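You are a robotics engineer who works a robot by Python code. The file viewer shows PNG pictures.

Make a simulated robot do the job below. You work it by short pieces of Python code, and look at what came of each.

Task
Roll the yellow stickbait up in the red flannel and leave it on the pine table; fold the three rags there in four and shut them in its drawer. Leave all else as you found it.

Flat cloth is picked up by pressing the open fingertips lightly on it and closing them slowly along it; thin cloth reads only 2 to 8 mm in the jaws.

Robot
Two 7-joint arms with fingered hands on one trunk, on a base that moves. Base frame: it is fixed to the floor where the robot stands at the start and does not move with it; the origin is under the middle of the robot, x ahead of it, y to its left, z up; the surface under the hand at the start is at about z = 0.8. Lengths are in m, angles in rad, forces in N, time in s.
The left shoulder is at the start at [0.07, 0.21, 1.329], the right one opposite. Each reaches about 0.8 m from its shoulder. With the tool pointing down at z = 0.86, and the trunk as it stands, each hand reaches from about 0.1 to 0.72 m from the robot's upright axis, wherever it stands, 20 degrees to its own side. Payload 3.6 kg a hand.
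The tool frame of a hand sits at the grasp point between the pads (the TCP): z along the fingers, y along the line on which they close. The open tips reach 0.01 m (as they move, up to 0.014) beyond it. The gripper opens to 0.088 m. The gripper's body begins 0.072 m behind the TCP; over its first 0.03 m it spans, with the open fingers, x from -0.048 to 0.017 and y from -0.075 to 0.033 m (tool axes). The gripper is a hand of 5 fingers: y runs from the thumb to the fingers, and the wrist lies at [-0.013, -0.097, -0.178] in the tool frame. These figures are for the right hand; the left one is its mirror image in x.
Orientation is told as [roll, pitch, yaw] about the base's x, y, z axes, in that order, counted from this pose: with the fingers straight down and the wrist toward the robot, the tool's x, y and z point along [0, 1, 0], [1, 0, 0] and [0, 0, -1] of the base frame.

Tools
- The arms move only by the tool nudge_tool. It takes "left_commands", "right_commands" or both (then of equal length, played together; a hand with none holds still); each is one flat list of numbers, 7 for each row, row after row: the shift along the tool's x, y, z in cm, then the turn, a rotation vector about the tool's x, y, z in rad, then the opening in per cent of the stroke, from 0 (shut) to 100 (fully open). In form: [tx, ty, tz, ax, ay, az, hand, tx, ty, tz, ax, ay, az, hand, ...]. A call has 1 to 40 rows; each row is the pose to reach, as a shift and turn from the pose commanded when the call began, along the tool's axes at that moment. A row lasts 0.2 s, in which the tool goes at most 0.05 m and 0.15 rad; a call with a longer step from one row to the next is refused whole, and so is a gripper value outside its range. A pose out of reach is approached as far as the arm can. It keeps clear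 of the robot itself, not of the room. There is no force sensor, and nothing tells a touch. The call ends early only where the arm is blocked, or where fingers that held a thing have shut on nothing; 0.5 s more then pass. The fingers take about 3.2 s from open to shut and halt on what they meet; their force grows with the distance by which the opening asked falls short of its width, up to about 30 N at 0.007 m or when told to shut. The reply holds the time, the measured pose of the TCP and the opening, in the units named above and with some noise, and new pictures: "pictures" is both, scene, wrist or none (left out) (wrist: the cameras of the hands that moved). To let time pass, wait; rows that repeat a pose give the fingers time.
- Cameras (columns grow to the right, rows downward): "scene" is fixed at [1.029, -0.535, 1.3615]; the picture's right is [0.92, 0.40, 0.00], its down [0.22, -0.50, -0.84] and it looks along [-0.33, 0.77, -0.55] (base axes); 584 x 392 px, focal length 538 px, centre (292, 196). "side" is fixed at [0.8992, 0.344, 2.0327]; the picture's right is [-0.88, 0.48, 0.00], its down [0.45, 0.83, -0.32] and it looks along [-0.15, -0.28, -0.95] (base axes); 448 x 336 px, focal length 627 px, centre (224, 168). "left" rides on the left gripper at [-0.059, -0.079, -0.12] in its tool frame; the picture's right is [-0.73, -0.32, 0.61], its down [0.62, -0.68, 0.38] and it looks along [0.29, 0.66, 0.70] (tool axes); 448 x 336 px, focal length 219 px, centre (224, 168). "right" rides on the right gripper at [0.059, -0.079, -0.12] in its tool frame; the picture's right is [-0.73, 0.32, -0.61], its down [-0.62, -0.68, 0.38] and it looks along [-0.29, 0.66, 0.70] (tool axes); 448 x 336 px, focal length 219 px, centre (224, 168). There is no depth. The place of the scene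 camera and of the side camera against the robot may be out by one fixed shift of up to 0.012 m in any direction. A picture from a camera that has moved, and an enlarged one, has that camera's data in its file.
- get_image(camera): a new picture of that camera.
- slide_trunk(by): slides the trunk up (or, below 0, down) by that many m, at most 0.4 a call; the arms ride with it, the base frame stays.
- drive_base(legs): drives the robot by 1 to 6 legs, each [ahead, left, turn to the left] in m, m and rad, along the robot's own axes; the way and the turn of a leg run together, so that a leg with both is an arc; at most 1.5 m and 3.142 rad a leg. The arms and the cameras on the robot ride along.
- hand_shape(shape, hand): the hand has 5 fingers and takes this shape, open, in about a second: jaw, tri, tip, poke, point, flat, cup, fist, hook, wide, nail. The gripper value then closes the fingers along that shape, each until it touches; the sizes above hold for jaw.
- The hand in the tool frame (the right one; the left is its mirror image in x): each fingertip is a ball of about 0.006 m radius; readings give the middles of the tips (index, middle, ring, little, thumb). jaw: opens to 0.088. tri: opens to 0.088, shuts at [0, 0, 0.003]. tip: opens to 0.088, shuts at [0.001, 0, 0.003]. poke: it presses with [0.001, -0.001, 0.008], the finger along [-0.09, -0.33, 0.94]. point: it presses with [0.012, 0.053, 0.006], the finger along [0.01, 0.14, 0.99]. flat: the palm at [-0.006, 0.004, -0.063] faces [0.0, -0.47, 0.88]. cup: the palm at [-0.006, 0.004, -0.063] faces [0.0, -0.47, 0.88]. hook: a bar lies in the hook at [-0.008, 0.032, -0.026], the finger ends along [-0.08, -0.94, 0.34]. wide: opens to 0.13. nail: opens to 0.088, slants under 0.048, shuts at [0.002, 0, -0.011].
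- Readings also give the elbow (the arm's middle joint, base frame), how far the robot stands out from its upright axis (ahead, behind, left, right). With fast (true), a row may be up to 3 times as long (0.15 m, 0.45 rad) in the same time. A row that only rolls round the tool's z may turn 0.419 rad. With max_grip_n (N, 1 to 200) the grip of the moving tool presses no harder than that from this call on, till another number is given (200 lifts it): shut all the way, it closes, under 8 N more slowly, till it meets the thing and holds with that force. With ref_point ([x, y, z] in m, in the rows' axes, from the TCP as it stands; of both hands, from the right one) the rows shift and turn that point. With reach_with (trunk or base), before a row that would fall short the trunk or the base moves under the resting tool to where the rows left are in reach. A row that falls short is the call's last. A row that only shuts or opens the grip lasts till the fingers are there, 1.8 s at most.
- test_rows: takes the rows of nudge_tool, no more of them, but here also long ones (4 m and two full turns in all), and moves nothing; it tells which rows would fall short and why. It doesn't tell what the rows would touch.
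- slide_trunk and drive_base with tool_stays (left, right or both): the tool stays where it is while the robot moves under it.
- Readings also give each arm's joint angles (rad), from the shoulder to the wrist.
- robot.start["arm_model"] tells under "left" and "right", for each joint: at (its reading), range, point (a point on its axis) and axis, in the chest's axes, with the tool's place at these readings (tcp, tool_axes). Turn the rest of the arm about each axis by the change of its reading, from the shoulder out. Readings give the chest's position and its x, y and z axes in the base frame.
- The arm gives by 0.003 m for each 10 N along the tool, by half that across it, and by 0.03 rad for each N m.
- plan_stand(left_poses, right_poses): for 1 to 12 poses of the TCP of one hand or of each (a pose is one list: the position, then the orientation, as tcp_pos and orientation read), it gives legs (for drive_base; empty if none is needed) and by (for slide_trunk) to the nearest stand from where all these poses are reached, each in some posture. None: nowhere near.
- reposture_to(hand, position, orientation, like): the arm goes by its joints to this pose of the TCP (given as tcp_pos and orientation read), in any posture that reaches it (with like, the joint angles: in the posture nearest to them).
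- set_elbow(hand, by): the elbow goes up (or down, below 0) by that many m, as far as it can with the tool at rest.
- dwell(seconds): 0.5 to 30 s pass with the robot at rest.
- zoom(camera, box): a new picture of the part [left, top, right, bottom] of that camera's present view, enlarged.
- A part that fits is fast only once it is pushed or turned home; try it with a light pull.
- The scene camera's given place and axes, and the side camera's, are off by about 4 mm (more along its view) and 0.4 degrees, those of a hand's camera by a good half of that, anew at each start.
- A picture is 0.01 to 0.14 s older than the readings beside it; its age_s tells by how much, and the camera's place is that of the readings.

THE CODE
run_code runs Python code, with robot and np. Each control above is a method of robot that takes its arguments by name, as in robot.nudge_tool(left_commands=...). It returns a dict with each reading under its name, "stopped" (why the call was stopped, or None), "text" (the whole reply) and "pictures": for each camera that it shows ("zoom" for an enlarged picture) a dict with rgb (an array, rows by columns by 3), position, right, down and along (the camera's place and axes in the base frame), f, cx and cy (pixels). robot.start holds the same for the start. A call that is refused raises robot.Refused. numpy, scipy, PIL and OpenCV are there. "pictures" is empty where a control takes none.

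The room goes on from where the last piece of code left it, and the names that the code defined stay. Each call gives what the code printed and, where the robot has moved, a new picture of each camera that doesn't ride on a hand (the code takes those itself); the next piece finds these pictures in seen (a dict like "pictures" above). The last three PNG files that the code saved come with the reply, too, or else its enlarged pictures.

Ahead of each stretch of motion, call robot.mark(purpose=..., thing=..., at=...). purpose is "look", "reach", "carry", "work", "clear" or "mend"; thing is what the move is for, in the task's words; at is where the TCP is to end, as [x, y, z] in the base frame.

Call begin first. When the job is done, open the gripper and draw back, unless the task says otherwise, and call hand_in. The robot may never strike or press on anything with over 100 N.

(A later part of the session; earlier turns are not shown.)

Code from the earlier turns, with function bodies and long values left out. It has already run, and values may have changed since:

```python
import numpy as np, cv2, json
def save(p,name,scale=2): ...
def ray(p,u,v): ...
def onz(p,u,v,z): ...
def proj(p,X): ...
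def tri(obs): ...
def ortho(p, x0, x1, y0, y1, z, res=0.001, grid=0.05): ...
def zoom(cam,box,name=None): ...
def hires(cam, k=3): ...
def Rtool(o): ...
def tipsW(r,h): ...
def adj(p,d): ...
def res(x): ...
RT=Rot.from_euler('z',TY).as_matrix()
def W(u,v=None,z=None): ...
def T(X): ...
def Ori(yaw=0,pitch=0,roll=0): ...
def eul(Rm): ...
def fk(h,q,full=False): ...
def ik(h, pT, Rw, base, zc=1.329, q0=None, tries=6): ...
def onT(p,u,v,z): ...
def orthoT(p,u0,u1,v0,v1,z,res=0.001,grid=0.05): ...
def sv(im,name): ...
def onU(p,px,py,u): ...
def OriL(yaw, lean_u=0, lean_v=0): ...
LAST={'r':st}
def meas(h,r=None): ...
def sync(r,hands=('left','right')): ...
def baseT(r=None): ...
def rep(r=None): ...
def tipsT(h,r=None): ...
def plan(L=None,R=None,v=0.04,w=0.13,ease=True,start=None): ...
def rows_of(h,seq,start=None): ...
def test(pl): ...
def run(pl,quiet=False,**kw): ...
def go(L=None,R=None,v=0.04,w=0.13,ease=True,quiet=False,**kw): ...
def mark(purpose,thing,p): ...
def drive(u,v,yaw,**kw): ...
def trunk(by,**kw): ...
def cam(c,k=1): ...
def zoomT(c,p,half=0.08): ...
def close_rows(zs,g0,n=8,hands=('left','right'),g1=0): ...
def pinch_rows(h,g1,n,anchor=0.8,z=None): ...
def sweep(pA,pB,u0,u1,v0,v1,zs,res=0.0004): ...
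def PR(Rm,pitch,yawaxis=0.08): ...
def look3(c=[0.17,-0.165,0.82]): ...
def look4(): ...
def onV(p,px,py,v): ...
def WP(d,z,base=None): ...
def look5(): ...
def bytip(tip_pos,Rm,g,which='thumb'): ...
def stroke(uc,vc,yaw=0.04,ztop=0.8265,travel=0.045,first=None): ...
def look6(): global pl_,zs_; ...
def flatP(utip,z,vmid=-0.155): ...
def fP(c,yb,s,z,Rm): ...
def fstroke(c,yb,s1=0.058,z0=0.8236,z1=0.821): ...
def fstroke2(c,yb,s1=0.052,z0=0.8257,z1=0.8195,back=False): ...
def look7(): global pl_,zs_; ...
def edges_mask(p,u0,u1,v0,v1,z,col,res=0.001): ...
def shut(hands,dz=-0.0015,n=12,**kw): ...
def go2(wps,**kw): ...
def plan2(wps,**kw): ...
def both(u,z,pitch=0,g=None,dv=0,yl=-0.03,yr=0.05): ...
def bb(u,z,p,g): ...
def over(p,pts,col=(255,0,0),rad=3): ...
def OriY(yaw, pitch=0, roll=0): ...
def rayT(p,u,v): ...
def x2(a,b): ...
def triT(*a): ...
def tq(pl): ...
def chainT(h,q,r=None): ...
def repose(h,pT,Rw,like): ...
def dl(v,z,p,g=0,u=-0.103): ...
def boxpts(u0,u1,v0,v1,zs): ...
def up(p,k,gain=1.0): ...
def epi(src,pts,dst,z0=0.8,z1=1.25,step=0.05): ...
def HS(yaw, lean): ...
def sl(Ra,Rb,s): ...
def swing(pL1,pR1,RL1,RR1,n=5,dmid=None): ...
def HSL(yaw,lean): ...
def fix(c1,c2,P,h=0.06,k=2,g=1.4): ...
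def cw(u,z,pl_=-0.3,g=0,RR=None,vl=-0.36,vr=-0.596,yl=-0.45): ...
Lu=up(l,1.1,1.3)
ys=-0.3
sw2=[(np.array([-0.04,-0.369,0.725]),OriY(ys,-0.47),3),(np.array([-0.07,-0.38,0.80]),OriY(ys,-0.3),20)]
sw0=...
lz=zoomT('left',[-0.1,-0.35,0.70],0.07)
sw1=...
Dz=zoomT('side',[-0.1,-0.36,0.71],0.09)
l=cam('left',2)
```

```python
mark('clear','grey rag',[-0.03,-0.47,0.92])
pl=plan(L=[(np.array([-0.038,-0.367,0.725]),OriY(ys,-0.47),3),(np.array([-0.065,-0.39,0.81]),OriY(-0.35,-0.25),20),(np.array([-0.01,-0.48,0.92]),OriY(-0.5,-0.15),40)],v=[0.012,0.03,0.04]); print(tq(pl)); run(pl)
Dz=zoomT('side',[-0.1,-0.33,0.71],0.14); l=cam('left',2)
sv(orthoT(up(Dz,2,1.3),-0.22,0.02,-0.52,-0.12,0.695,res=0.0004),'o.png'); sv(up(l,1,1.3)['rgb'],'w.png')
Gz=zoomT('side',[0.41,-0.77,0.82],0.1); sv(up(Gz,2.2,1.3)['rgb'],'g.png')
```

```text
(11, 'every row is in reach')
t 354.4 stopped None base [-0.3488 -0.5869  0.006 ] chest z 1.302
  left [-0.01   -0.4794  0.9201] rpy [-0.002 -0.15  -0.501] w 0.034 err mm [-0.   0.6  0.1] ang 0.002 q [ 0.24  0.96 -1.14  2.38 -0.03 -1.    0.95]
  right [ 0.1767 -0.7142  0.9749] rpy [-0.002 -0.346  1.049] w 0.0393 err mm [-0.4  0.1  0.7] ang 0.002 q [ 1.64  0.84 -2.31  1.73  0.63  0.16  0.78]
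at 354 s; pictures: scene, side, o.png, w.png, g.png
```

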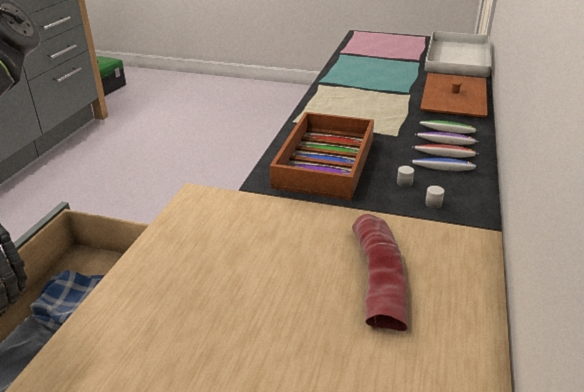

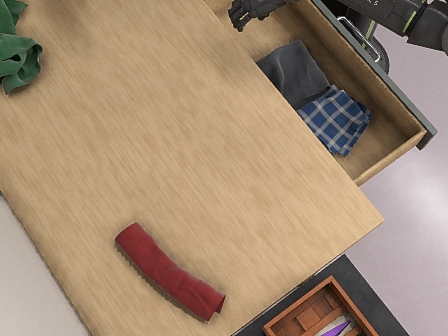

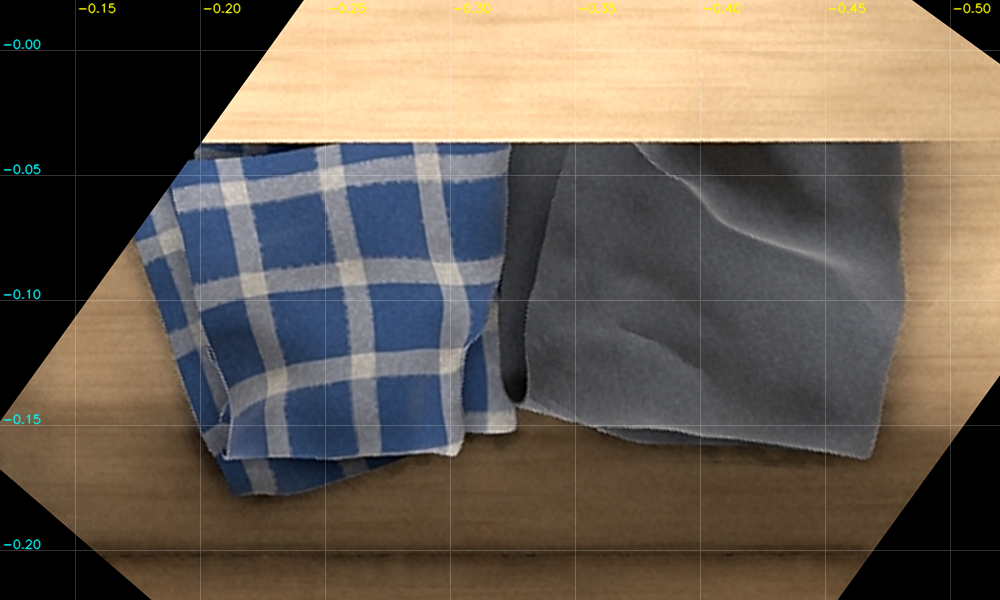

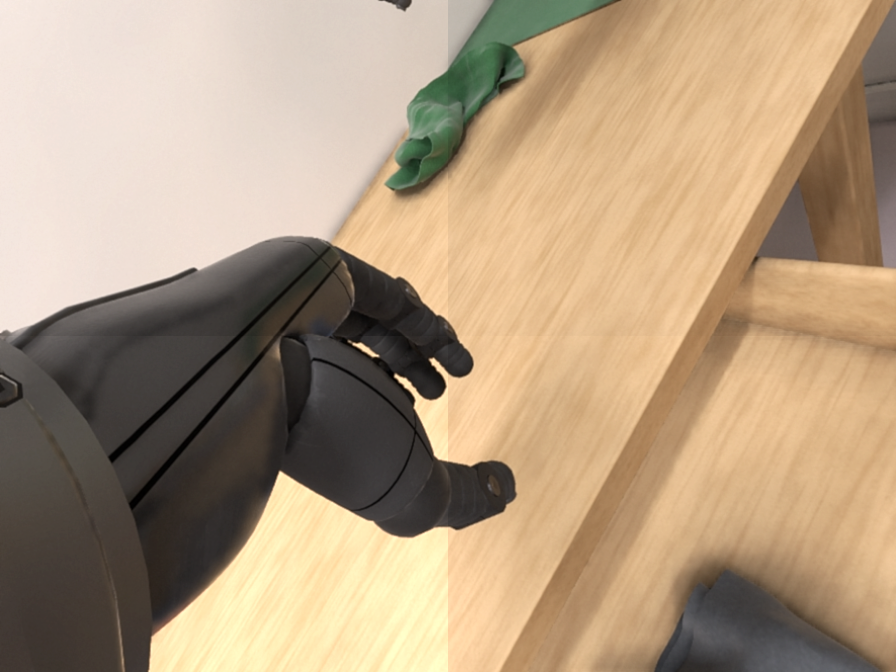

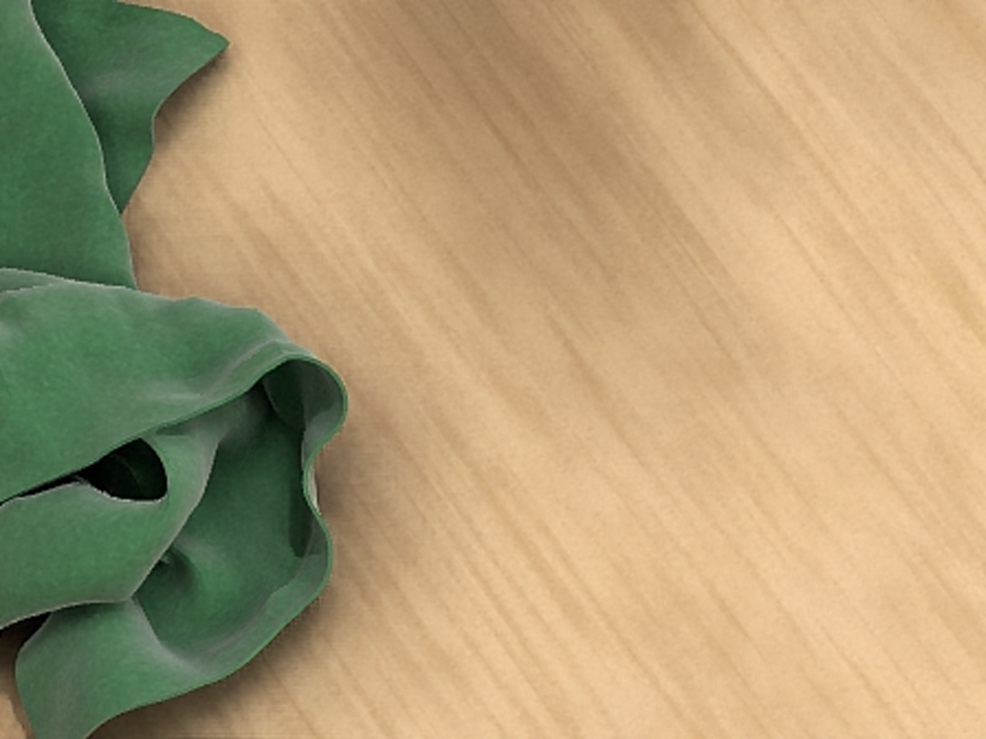

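```python
mark('reach','green rag',[0.27,-0.875,0.89])
drive(-0.245,-0.60,0.003)
pl=plan(L=[(np.array([0.24,-0.56,0.94]),OriY(-0.6,-0.4),50)],R=[(np.array([0.26,-0.885,0.895]),OriY(0.1,-0.45),50)],v=0.035); print(tq(pl)); run(pl)
l=cam('left',2); r_=cam('right',2)
lz=zoomT('left',[0.42,-0.79,0.82],0.14); rz=zoomT('right',[0.39,-0.81,0.82],0.12)
Lu=up(lz,2.2,1.3); Ru=up(rz,2.2,1.3)
sv(np.hstack([l['rgb'],r_['rgb']]),'w.png'); sv(Lu['rgb'],'l.png'); sv(Ru['rgb'],'r.png')
```

```text
t 356.4 stopped None base [-0.2429 -0.6021  0.009 ] chest z 1.302
  left [ 0.0941 -0.4919  0.9203] rpy [-0.002 -0.152 -0.5  ] w 0.0343 err mm [0. 0. 0.] ang 0.0 q [ 0.24  0.96 -1.13  2.38 -0.03 -1.    0.95]
  right [ 0.2807 -0.727   0.9755] rpy [-0.002 -0.346  1.049] w 0.0393 err mm [0. 0. 0.] ang 0.0 q [ 1.64  0.84 -2.31  1.73  0.63  0.16  0.78]
(9, 'every row is in reach')
t 359.3 stopped None base [-0.2429 -0.6021  0.009 ] chest z 1.3019
  left [ 0.2407 -0.5607  0.94  ] rpy [ 0.005 -0.398 -0.604] w 0.0429 err mm [ 0.7 -0.7  0. ] ang 0.005 q [ 0.52  0.69 -1.12  1.97  0.08 -0.7   0.8 ]
  right [ 0.2611 -0.8849  0.8947] rpy [-0.    -0.449  0.103] w 0.0432 err mm [ 1.1  0.1 -0.3] ang 0.003 q [ 0.    0.95 -0.58  1.85 -0.27 -0.49  1.24]
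at 359 s; pictures: scene, side, w.png, l.png, r.png
```

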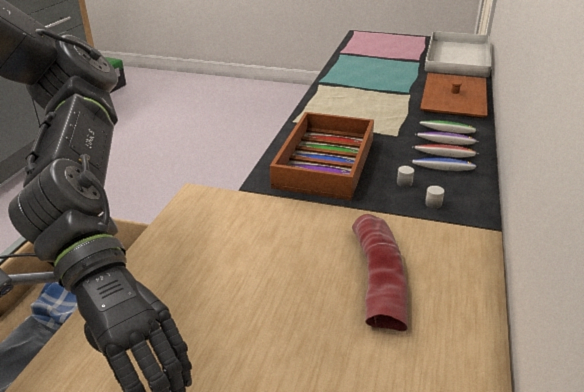

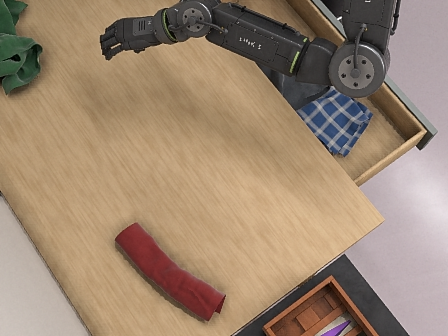

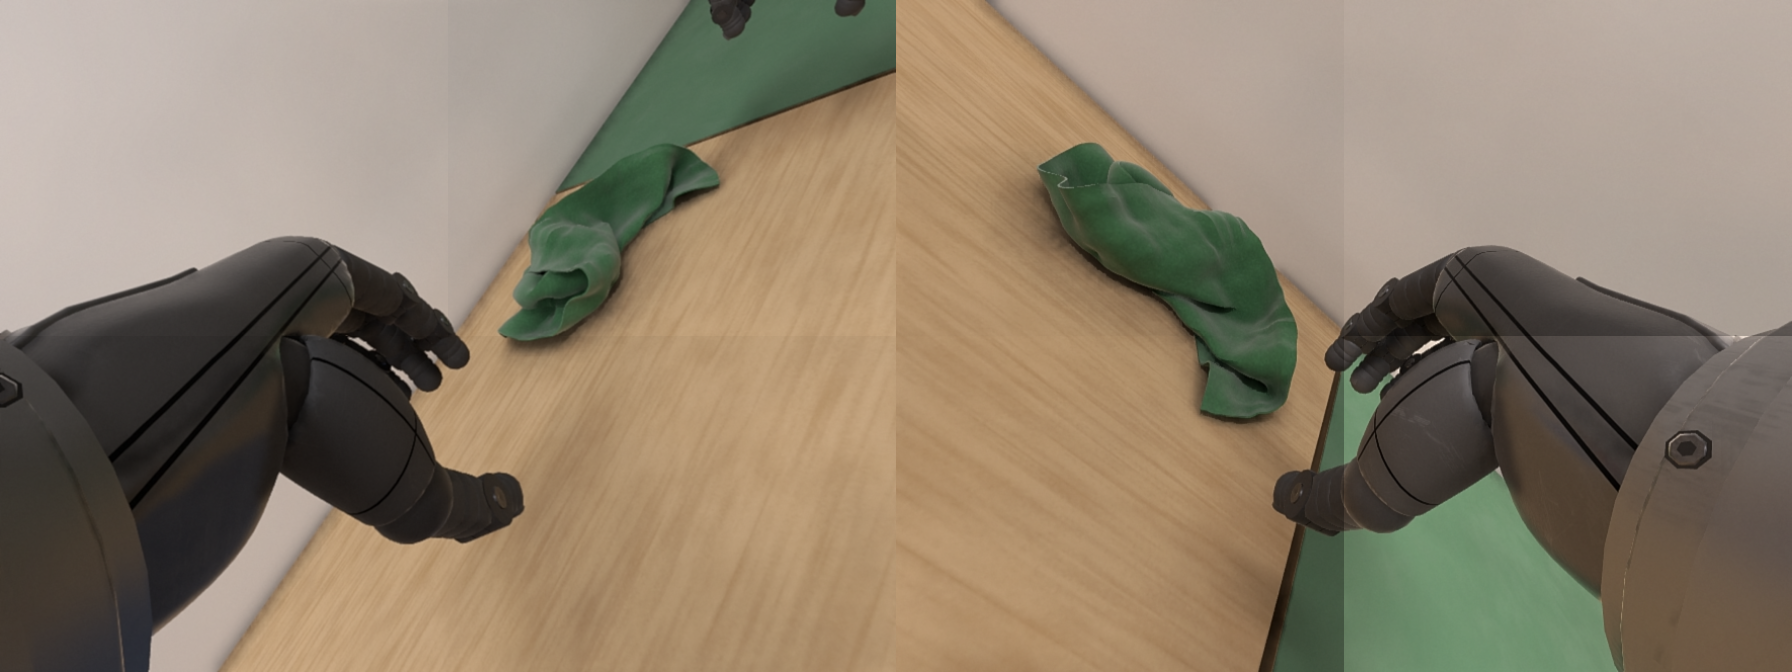

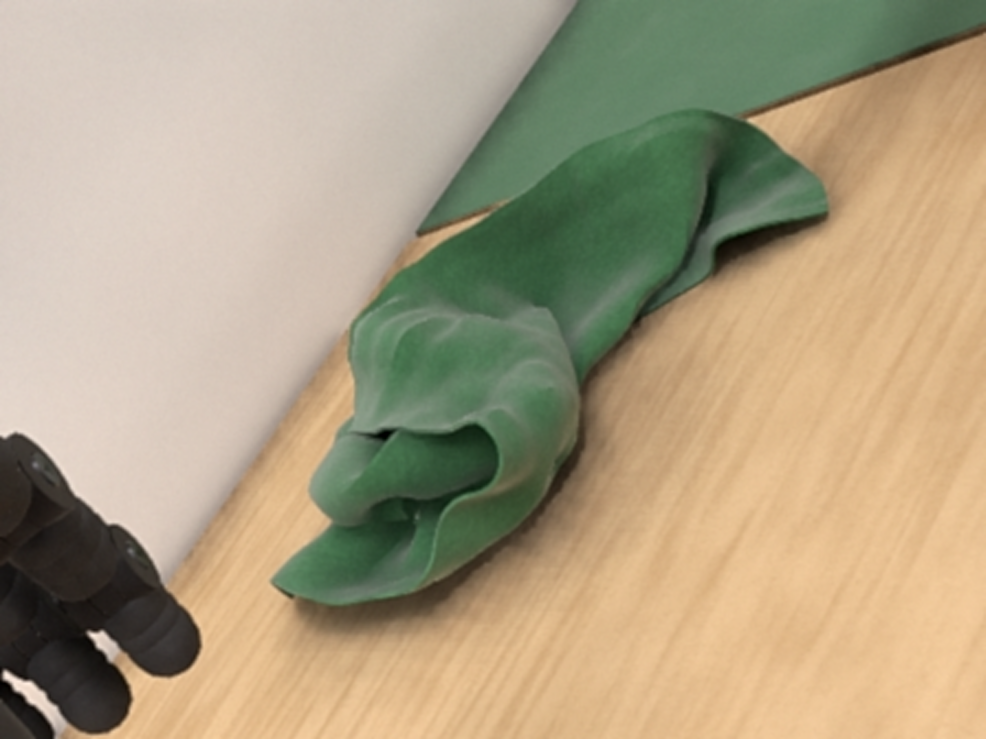

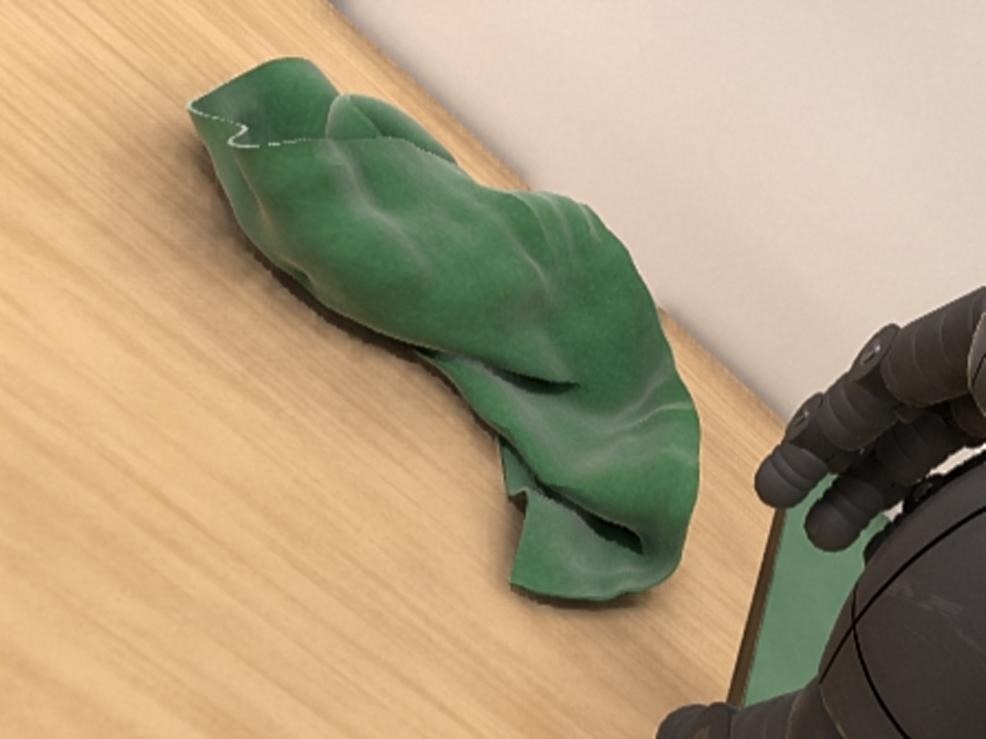

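```python
Gz=up(zoomT('side',[0.41,-0.77,0.82],0.1),2.2,1.3)
print('G2',triT((Gz,229,43),(Lu,829,211),(Ru,511,585)), triT((Gz,229,43),(Ru,511,585)))
print('ridge on edge a',triT((Gz,156,115),(Lu,716,245),(Ru,526,492)))
print('slit end',triT((Lu,708,180),(Ru,640,545)))
z3=zoomT('right',[0.35,-0.865,0.805],0.04); Z3=up(z3,2,1.3)
sv(orthoT(Z3,0.30,0.42,-0.93,-0.80,0.806,res=0.0002,grid=0.01),'o.png'); sv(Z3['rgb'],'r.png')
```

```text
G2 (array([ 0.3312, -0.8572,  0.8039]), [array([ 0.8, -8.3]), array([-9.5,  5. ]), array([-3.5,  5.3])]) (array([ 0.333 , -0.8563,  0.8038]), [array([-2.9, -2.5]), array([-3.8,  0.1])])
ridge on edge a (array([ 0.36  , -0.8432,  0.8115]), [array([ 0.1, -8. ]), array([-6.3,  4.9]), array([-1.9,  3.2])])
slit end (array([ 0.3771, -0.8821,  0.8143]), [array([1. , 0.6]), array([ 0.9, -0.9])])
at 359 s; pictures: o.png, r.png
```

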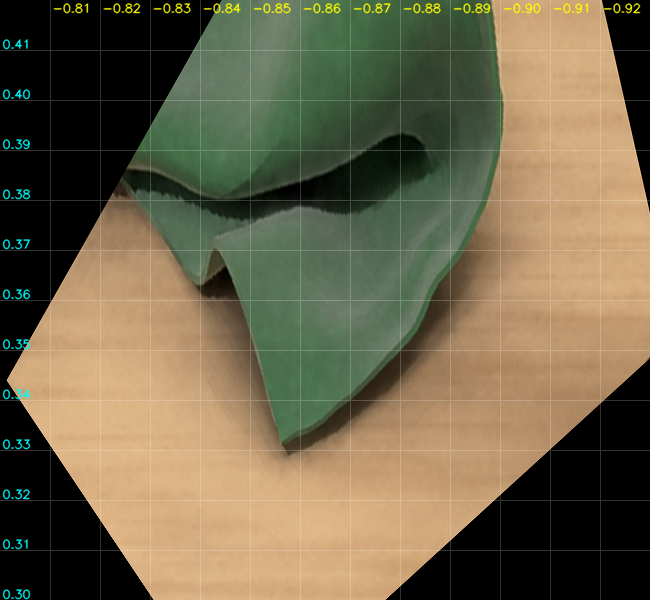

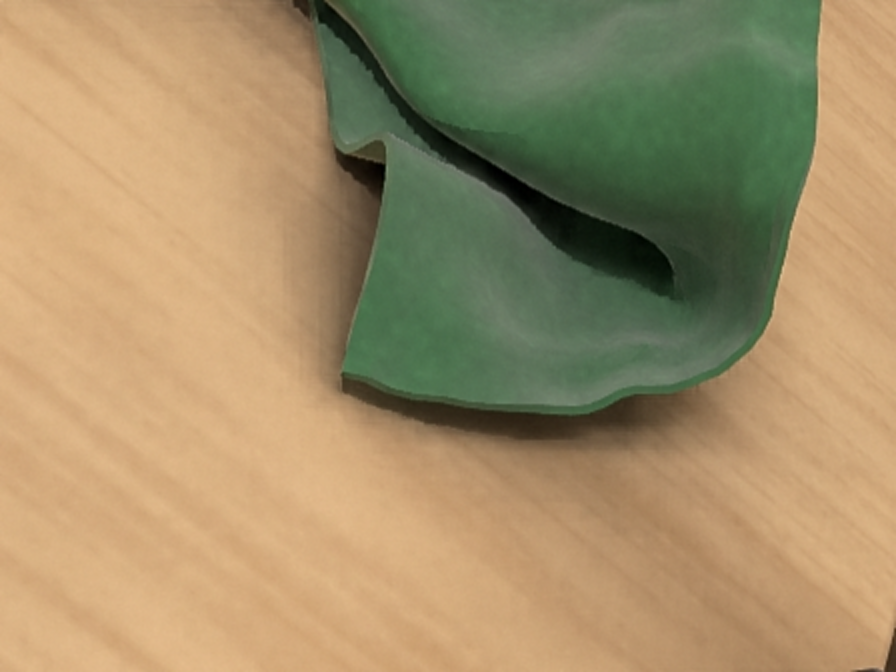

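```python
PG=np.array([0.342,-0.868,0.8092]); RG=OriY(0.05,-0.08)
mark('reach','green rag',PG)
pl=plan(R=[(np.array([0.315,-0.872,0.85]),OriY(0.05,-0.2),38),(PG+[-0.007,0,0.012],RG,35),(PG,RG,35)],v=[0.025,0.016,0.006]); print(tq(pl)); run(pl); print(tipsT('right'))
z1=up(zoomT('right',PG,0.05),2,1.3)
run({'right':[[PG,RG,0]]},max_grip_n=20); print(LAST['r']['right_fingertips'])
z2=up(zoomT('right',PG,0.05),2,1.3); lz=up(zoomT('left',PG,0.05),2,1.4)
sv(np.hstack([z1['rgb'],z2['rgb']]),'r.png'); sv(lz['rgb'],'l.png')
```

```text
(9, 'every row is in reach')
t 361.7 stopped None base [-0.2429 -0.6021  0.009 ] chest z 1.302
  left [ 0.2401 -0.5599  0.94  ] rpy [ 0.003 -0.4   -0.604] w 0.0429 err mm [0.1 0.1 0. ] ang 0.004 q [ 0.52  0.69 -1.12  1.97  0.08 -0.7   0.8 ]
  right [ 0.3427 -0.867   0.812 ] rpy [-0.002 -0.077  0.052] w 0.031 err mm [0.7 1.  2.8] ang 0.004 q [ 0.59  0.69 -1.01  1.25  0.43 -0.59  0.75]
[[ 0.3635 -0.8611  0.8109]
 [ 0.3658 -0.8741  0.8095]
 [ 0.3654 -0.8892  0.8141]
 [ 0.3676 -0.9023  0.8238]
 [ 0.3181 -0.8678  0.8068]]
t 363.6 stopped None base [-0.2429 -0.6021  0.009 ] chest z 1.3019
  left [ 0.2399 -0.5597  0.9402] rpy [ 0.005 -0.4   -0.604] w 0.0429 err mm [-0.1  0.3  0.2] ang 0.005 q [ 0.52  0.69 -1.12  1.97  0.08 -0.7   0.8 ]
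  right [ 0.3425 -0.8668  0.812 ] rpy [-0.002 -0.08   0.052] w 0.0 err mm [0.5 1.2 2.8] ang 0.003 q [ 0.59  0.69 -1.01  1.25  0.42 -0.59  0.75]
[[0.005, 0.0, 0.0041], [-0.0091, -0.001, 0.0046], [-0.0238, -0.0018, 0.0004], [-0.036, 0.0002, -0.0102], [-0.0007, -0.0075, 0.0042]]
at 364 s; pictures: scene, side, r.png, l.png
```

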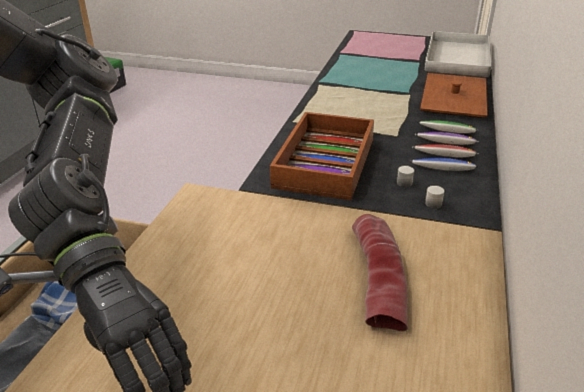

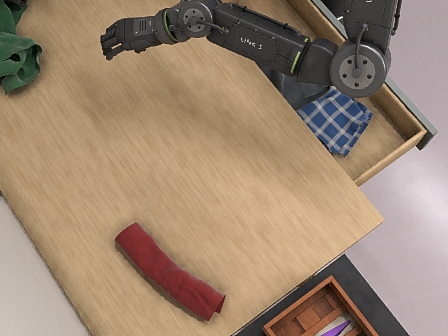

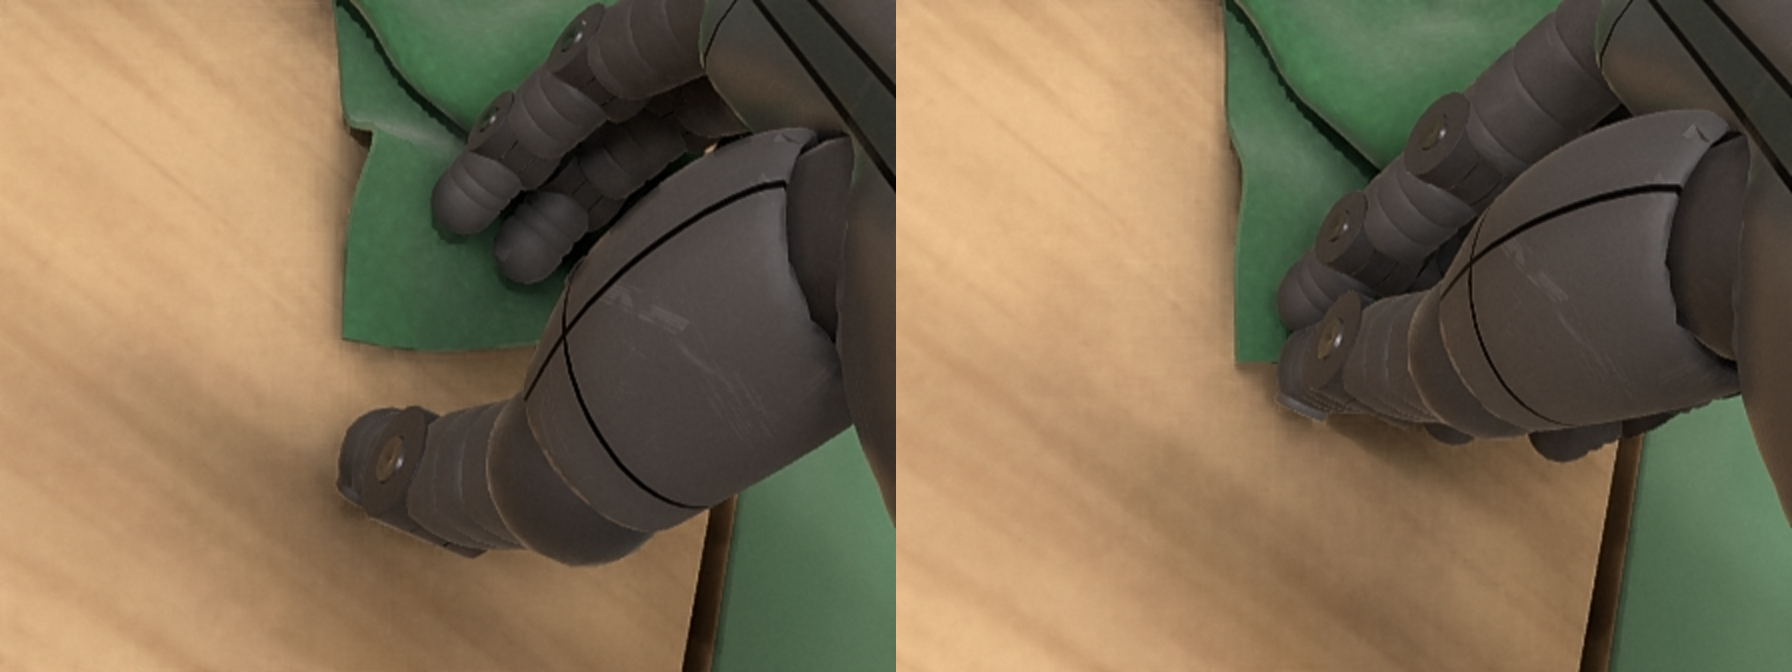

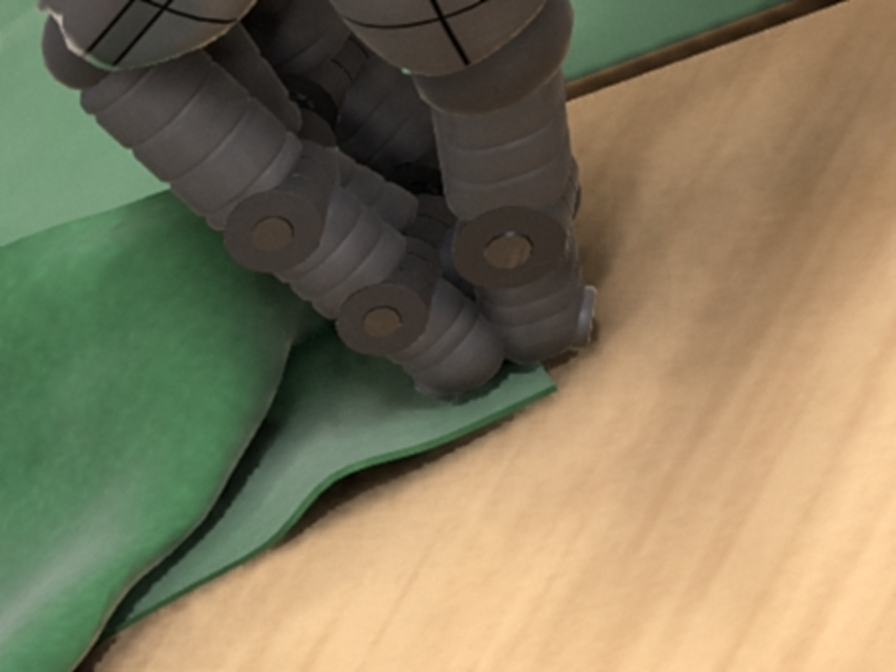

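```python
mark('mend','green rag',[0.33,-0.895,0.83])
pl=plan(R=[(PG+[-0.003,-0.002,0.014],RG,12),(np.array([0.325,-0.898,0.832]),OriY(0.4,-0.4),30)],v=0.012); print(tq(pl)); run(pl)
Ru=up(zoomT('right',[0.36,-0.88,0.81],0.05),2,1.3); Lu=up(zoomT('left',[0.36,-0.88,0.81],0.05),2,1.4); Gz=up(zoomT('side',[0.37,-0.87,0.81],0.05),2,1.3)
sv(np.hstack([Ru['rgb'],Lu['rgb']]),'r.png'); sv(Gz['rgb'],'g.png')
```

```text
(7, 'every row is in reach')
t 365.6 stopped None base [-0.2429 -0.6021  0.009 ] chest z 1.3019
  left [ 0.2408 -0.5605  0.9399] rpy [ 0.005 -0.398 -0.604] w 0.0429 err mm [ 0.8 -0.5 -0.1] ang 0.005 q [ 0.52  0.69 -1.12  1.97  0.08 -0.7   0.8 ]
  right [ 0.3264 -0.8976  0.8314] rpy [ 0.002 -0.401  0.396] w 0.0238 err mm [ 1.4  0.4 -0.6] ang 0.004 q [ 0.53  0.89 -1.12  1.25  0.46  0.05  0.61]
at 366 s; pictures: scene, side, r.png, g.png
```

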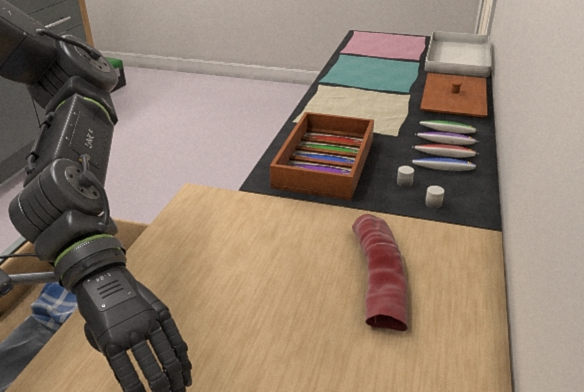

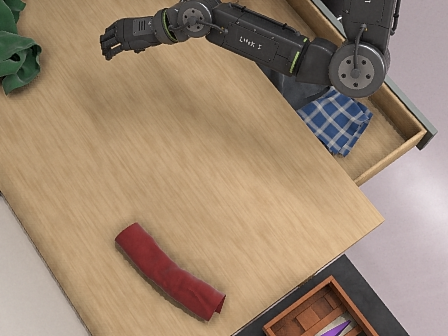

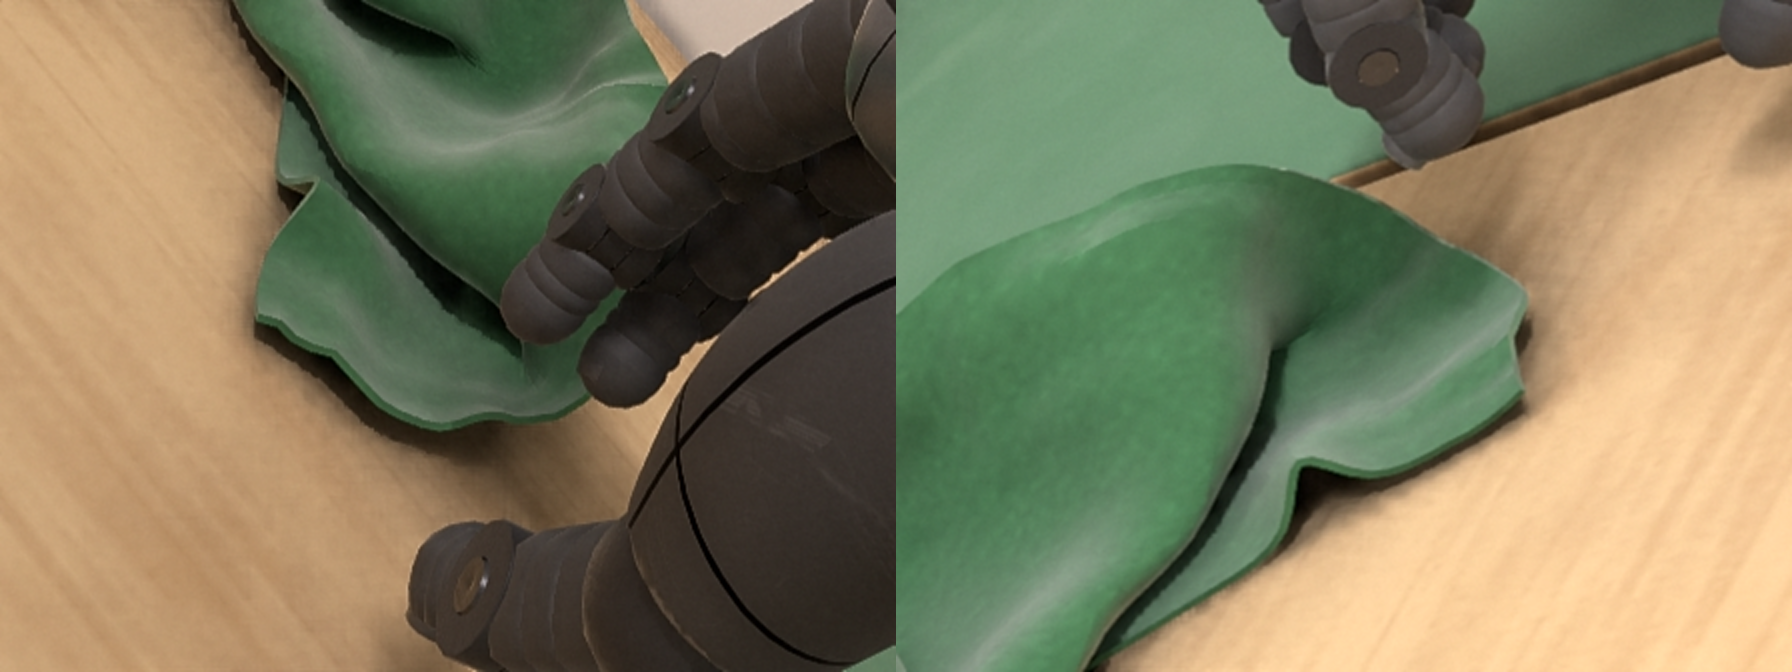

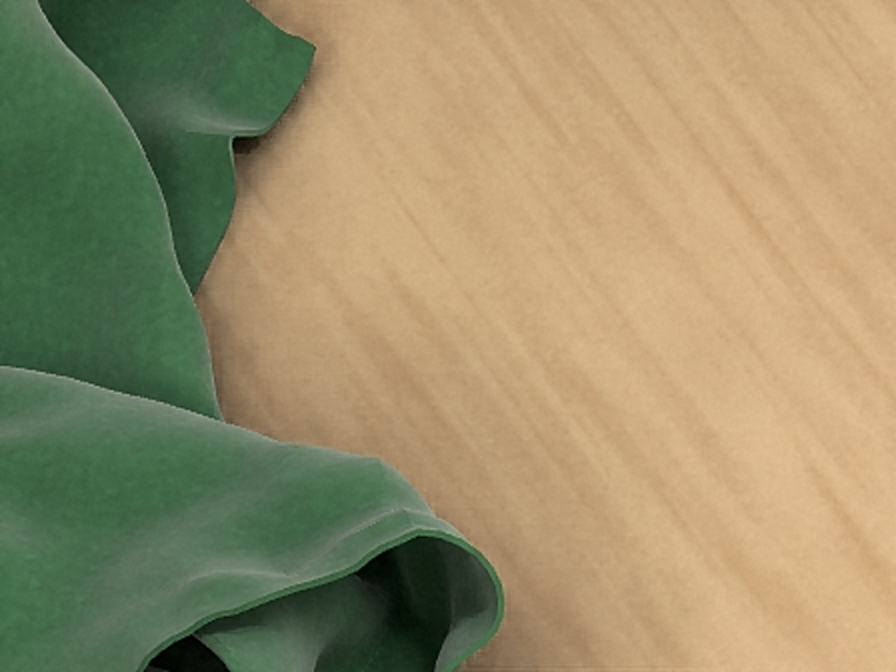

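```python
print('corner',triT((Ru,257,318),(Lu,629,393)),triT((Ru,257,318),(Gz,315,46)))
print('p2',triT((Ru,335,355),(Lu,631,297)))
pts=[(257,318),(335,355),(385,405),(440,428),(520,421),(585,400)]
sv(epi(Ru,pts,Lu,0.80,0.84,0.005),'l.png')
```

```text
corner (array([ 0.3303, -0.8627,  0.8061]), [array([-9.2,  5.8]), array([-9.2, -5.1])]) (array([ 0.3346, -0.8616,  0.8039]), [array([-5.2, -0.6]), array([-3. , -2.1])])
p2 (array([ 0.3302, -0.8734,  0.8131]), [array([-2.3,  1.4]), array([-2.3, -1.5])])
at 366 s; pictures: l.png
```

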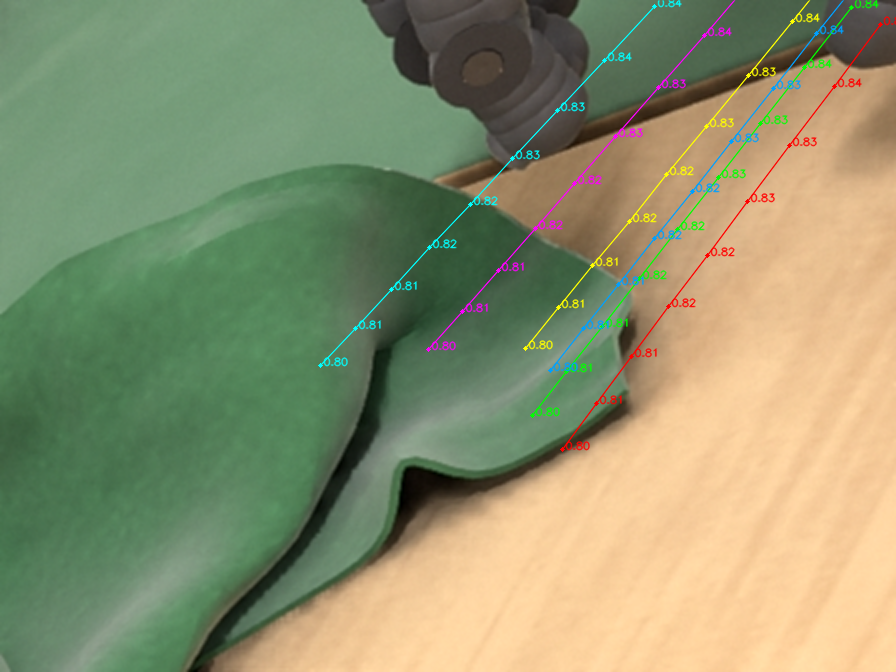

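```python
E=[onT(Ru,*p,z) for p,z in zip(pts,(0.805,0.809,0.810,0.810,0.815,0.821))]; print(np.round(E,4))
m=(E[4]+E[5])/2; t=E[5]-E[3]; t[2]=0; t/=np.linalg.norm(t); n=np.array([-t[1],t[0],0]); yaw=np.arctan2(n[1],n[0]); print(m,n,yaw)
RG=OriY(min(yaw,0.85),-0.5); PG=E[4]*0.65+E[5]*0.35+0.008*n; PG[2]=0.8185; print(PG)
def tipsAt(P,R_,g,h='right'):
    s=1 if h=='right' else -1; y=0.006+0.044*g/100
    return np.array([P+RT.T@R_@np.array(a) for a in ([s*0.005,y,0.003],[-s*0.009,y,0.003],[-s*0.023,y,0],[0,-y,0.003])])
print(tipsAt(PG,RG,25))
pl=plan(R=[(PG-0.016*n+[0,0,0.006],RG,26),(PG-0.006*n,RG,25),(PG,RG,25)],v=0.008); print(tq(pl))
```

```text
[[ 0.334  -0.8623  0.805 ]
 [ 0.3365 -0.8727  0.809 ]
 [ 0.3366 -0.882   0.81  ]
 [ 0.343  -0.889   0.81  ]
 [ 0.3518 -0.8955  0.815 ]
 [ 0.3592 -0.8994  0.821 ]]
[ 0.3555 -0.8975  0.818 ] [0.539  0.8423 0.    ] 1.0015103767547209
[ 0.3587 -0.8902  0.8185]
[[ 0.3657 -0.8746  0.824 ]
 [ 0.3763 -0.8838  0.824 ]
 [ 0.3858 -0.8941  0.8267]
 [ 0.3498 -0.9003  0.8077]]
(8, 'right hand would fall short: row 6, 7, 8 (row 6: the arm is stretched; short by 0.007 m and 0.0 rad; the last pose is in reach with the trunk moved by -0.1 m; with reach_with the robot looks for a place from which the rows are in ')
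at 366 s; pictures: scene, side
```

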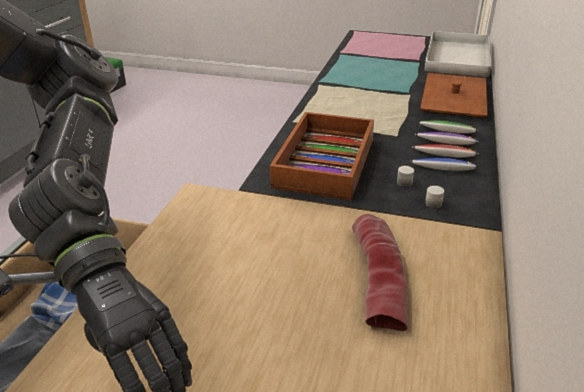

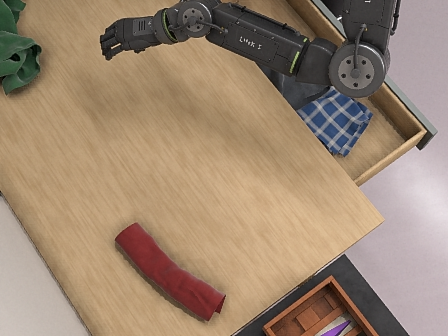

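```python
RG=OriY(0.55,-0.45); PG=np.array([0.3555,-0.8875,0.8175]); n=np.array([np.cos(0.7),np.sin(0.7),0]); print(tipsAt(PG,RG,25))
pl=plan(R=[(PG-0.018*n+[0,0,0.008],RG,26),(PG-0.007*n,RG,25),(PG,RG,25)],v=0.008); t1=tq(pl); print(t1)
if 'every' in t1[1]:
    mark('reach','green rag',PG)
    run(pl); print(tipsT('right'))
    z1=up(zoomT('right',PG,0.05),2,1.3)
    run({'right':[[PG,RG,0]]},max_grip_n=20); print(LAST['r']['right_fingertips'])
    z2=up(zoomT('right',PG,0.05),2,1.3); lz=up(zoomT('left',PG,0.05),2,1.4)
    sv(np.hstack([z1['rgb'],z2['rgb']]),'r.png'); sv(lz['rgb'],'l.png')
```

```text
[[ 0.367  -0.8746  0.8222]
 [ 0.3744 -0.8865  0.8222]
 [ 0.3806 -0.8991  0.8249]
 [ 0.3436 -0.8948  0.8074]]
(7, 'every row is in reach')
t 367.5 stopped None base [-0.2429 -0.6021  0.009 ] chest z 1.3018
  left [ 0.2408 -0.5605  0.9398] rpy [ 0.005 -0.398 -0.604] w 0.0429 err mm [ 0.8 -0.5 -0.2] ang 0.005 q [ 0.52  0.69 -1.12  1.97  0.08 -0.7   0.81]
  right [ 0.3567 -0.8876  0.8173] rpy [ 0.    -0.445  0.548] w 0.0215 err mm [ 1.2 -0.1 -0.2] ang 0.005 q [ 0.78  0.76 -1.48  0.91  0.39  0.37  0.79]
[[ 0.3692 -0.8745  0.8212]
 [ 0.3765 -0.8862  0.821 ]
 [ 0.382  -0.8998  0.8244]
 [ 0.3865 -0.911   0.8351]
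 [ 0.3438 -0.8952  0.8088]]
t 369.1 stopped None base [-0.2429 -0.6021  0.009 ] chest z 1.3019
  left [ 0.2408 -0.5604  0.9398] rpy [ 0.005 -0.398 -0.604] w 0.0429 err mm [ 0.8 -0.4 -0.2] ang 0.005 q [ 0.52  0.69 -1.12  1.97  0.08 -0.7   0.81]
  right [ 0.3565 -0.8873  0.8164] rpy [ 0.    -0.445  0.548] w 0.0 err mm [ 1.   0.2 -1.1] ang 0.005 q [ 0.78  0.76 -1.48  0.91  0.39  0.37  0.79]
[[0.006, 0.0011, 0.0025], [-0.0079, -0.0003, 0.0034], [-0.0223, -0.0013, 0.0006], [-0.0356, 0.0012, -0.0099], [-0.0006, 0.0004, 0.0024]]
at 369 s; pictures: scene, side, r.png, l.png
```

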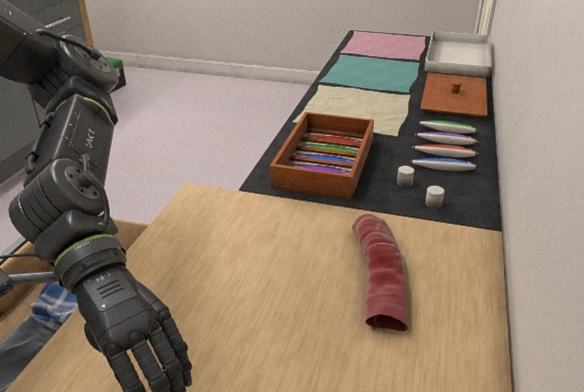

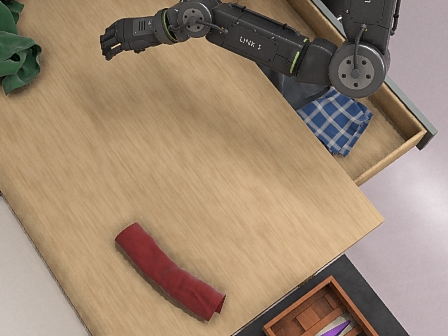

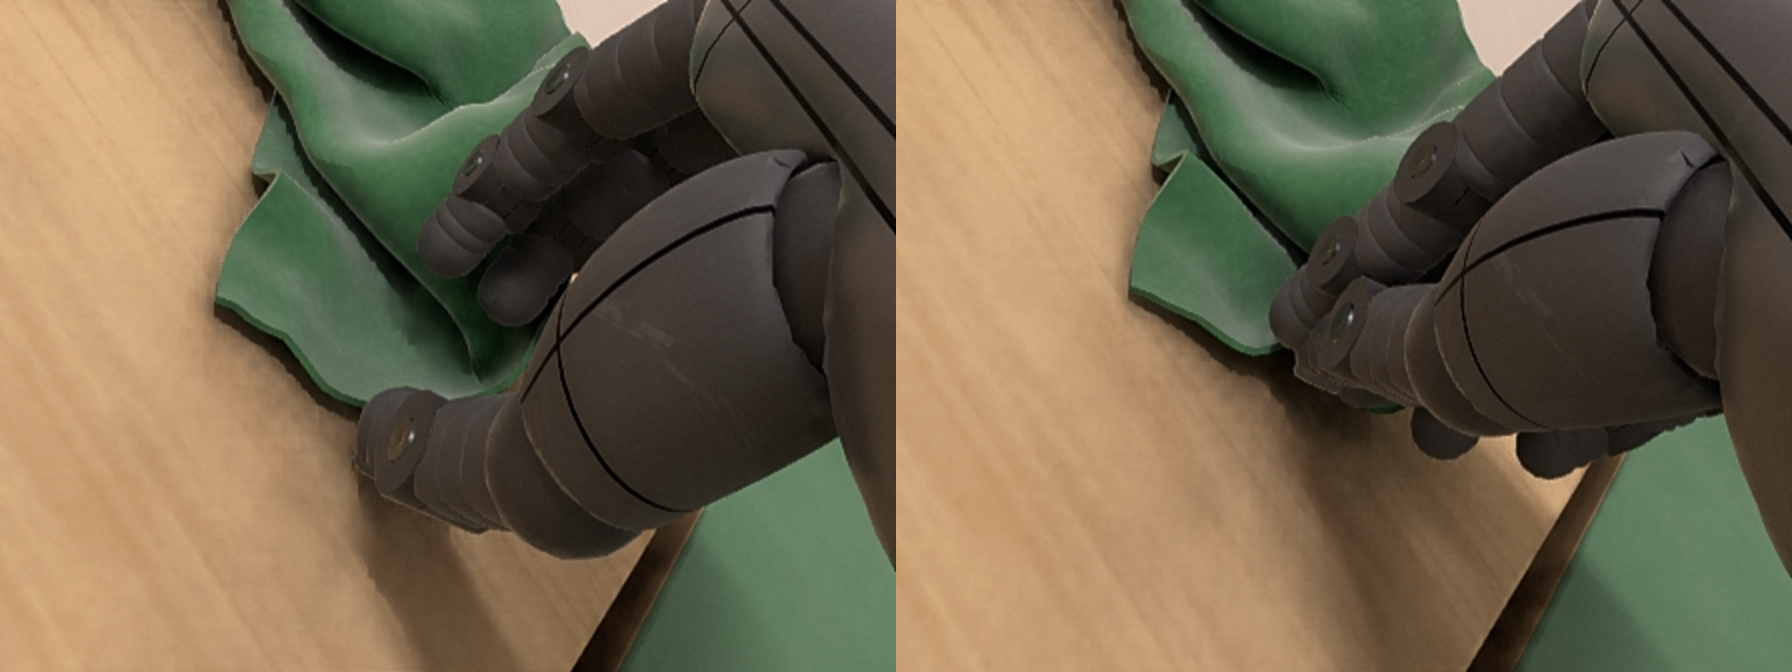

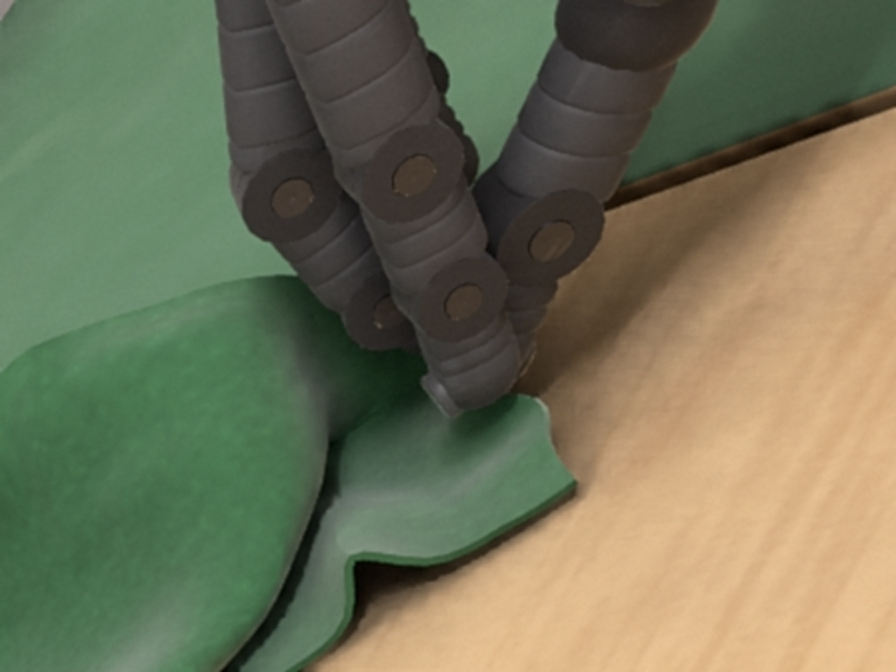

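```python
mark('work','green rag',PG+[0,0,0.03])
go(R=[(PG+[-0.003,0.002,0.03],RG,0)],v=0.01); print(LAST['r']['right_fingertips'])
Ru=up(zoomT('right',[0.36,-0.88,0.82],0.055),2,1.3); Lu=up(zoomT('left',[0.36,-0.88,0.82],0.055),2,1.4)
sv(np.hstack([Ru['rgb'],Lu['rgb']]),'r.png')
```

```text
t 370.7 stopped None base [-0.2429 -0.6021  0.009 ] chest z 1.3018
  left [ 0.2409 -0.5605  0.9398] rpy [ 0.005 -0.398 -0.604] w 0.0429 err mm [ 0.9 -0.5 -0.2] ang 0.005 q [ 0.52  0.69 -1.12  1.97  0.08 -0.7   0.81]
  right [ 0.3533 -0.8853  0.8467] rpy [ 0.    -0.445  0.548] w 0.0 err mm [ 0.8  0.2 -0.8] ang 0.005 q [ 0.8   0.86 -1.47  1.1   0.39  0.27  0.8 ]
[[0.0057, 0.0025, 0.0039], [-0.01, 0.0012, 0.004], [-0.0234, 0.0023, 0.0003], [-0.035, 0.0043, -0.0103], [-0.001, -0.0017, 0.0019]]
at 371 s; pictures: scene, side, r.png
```

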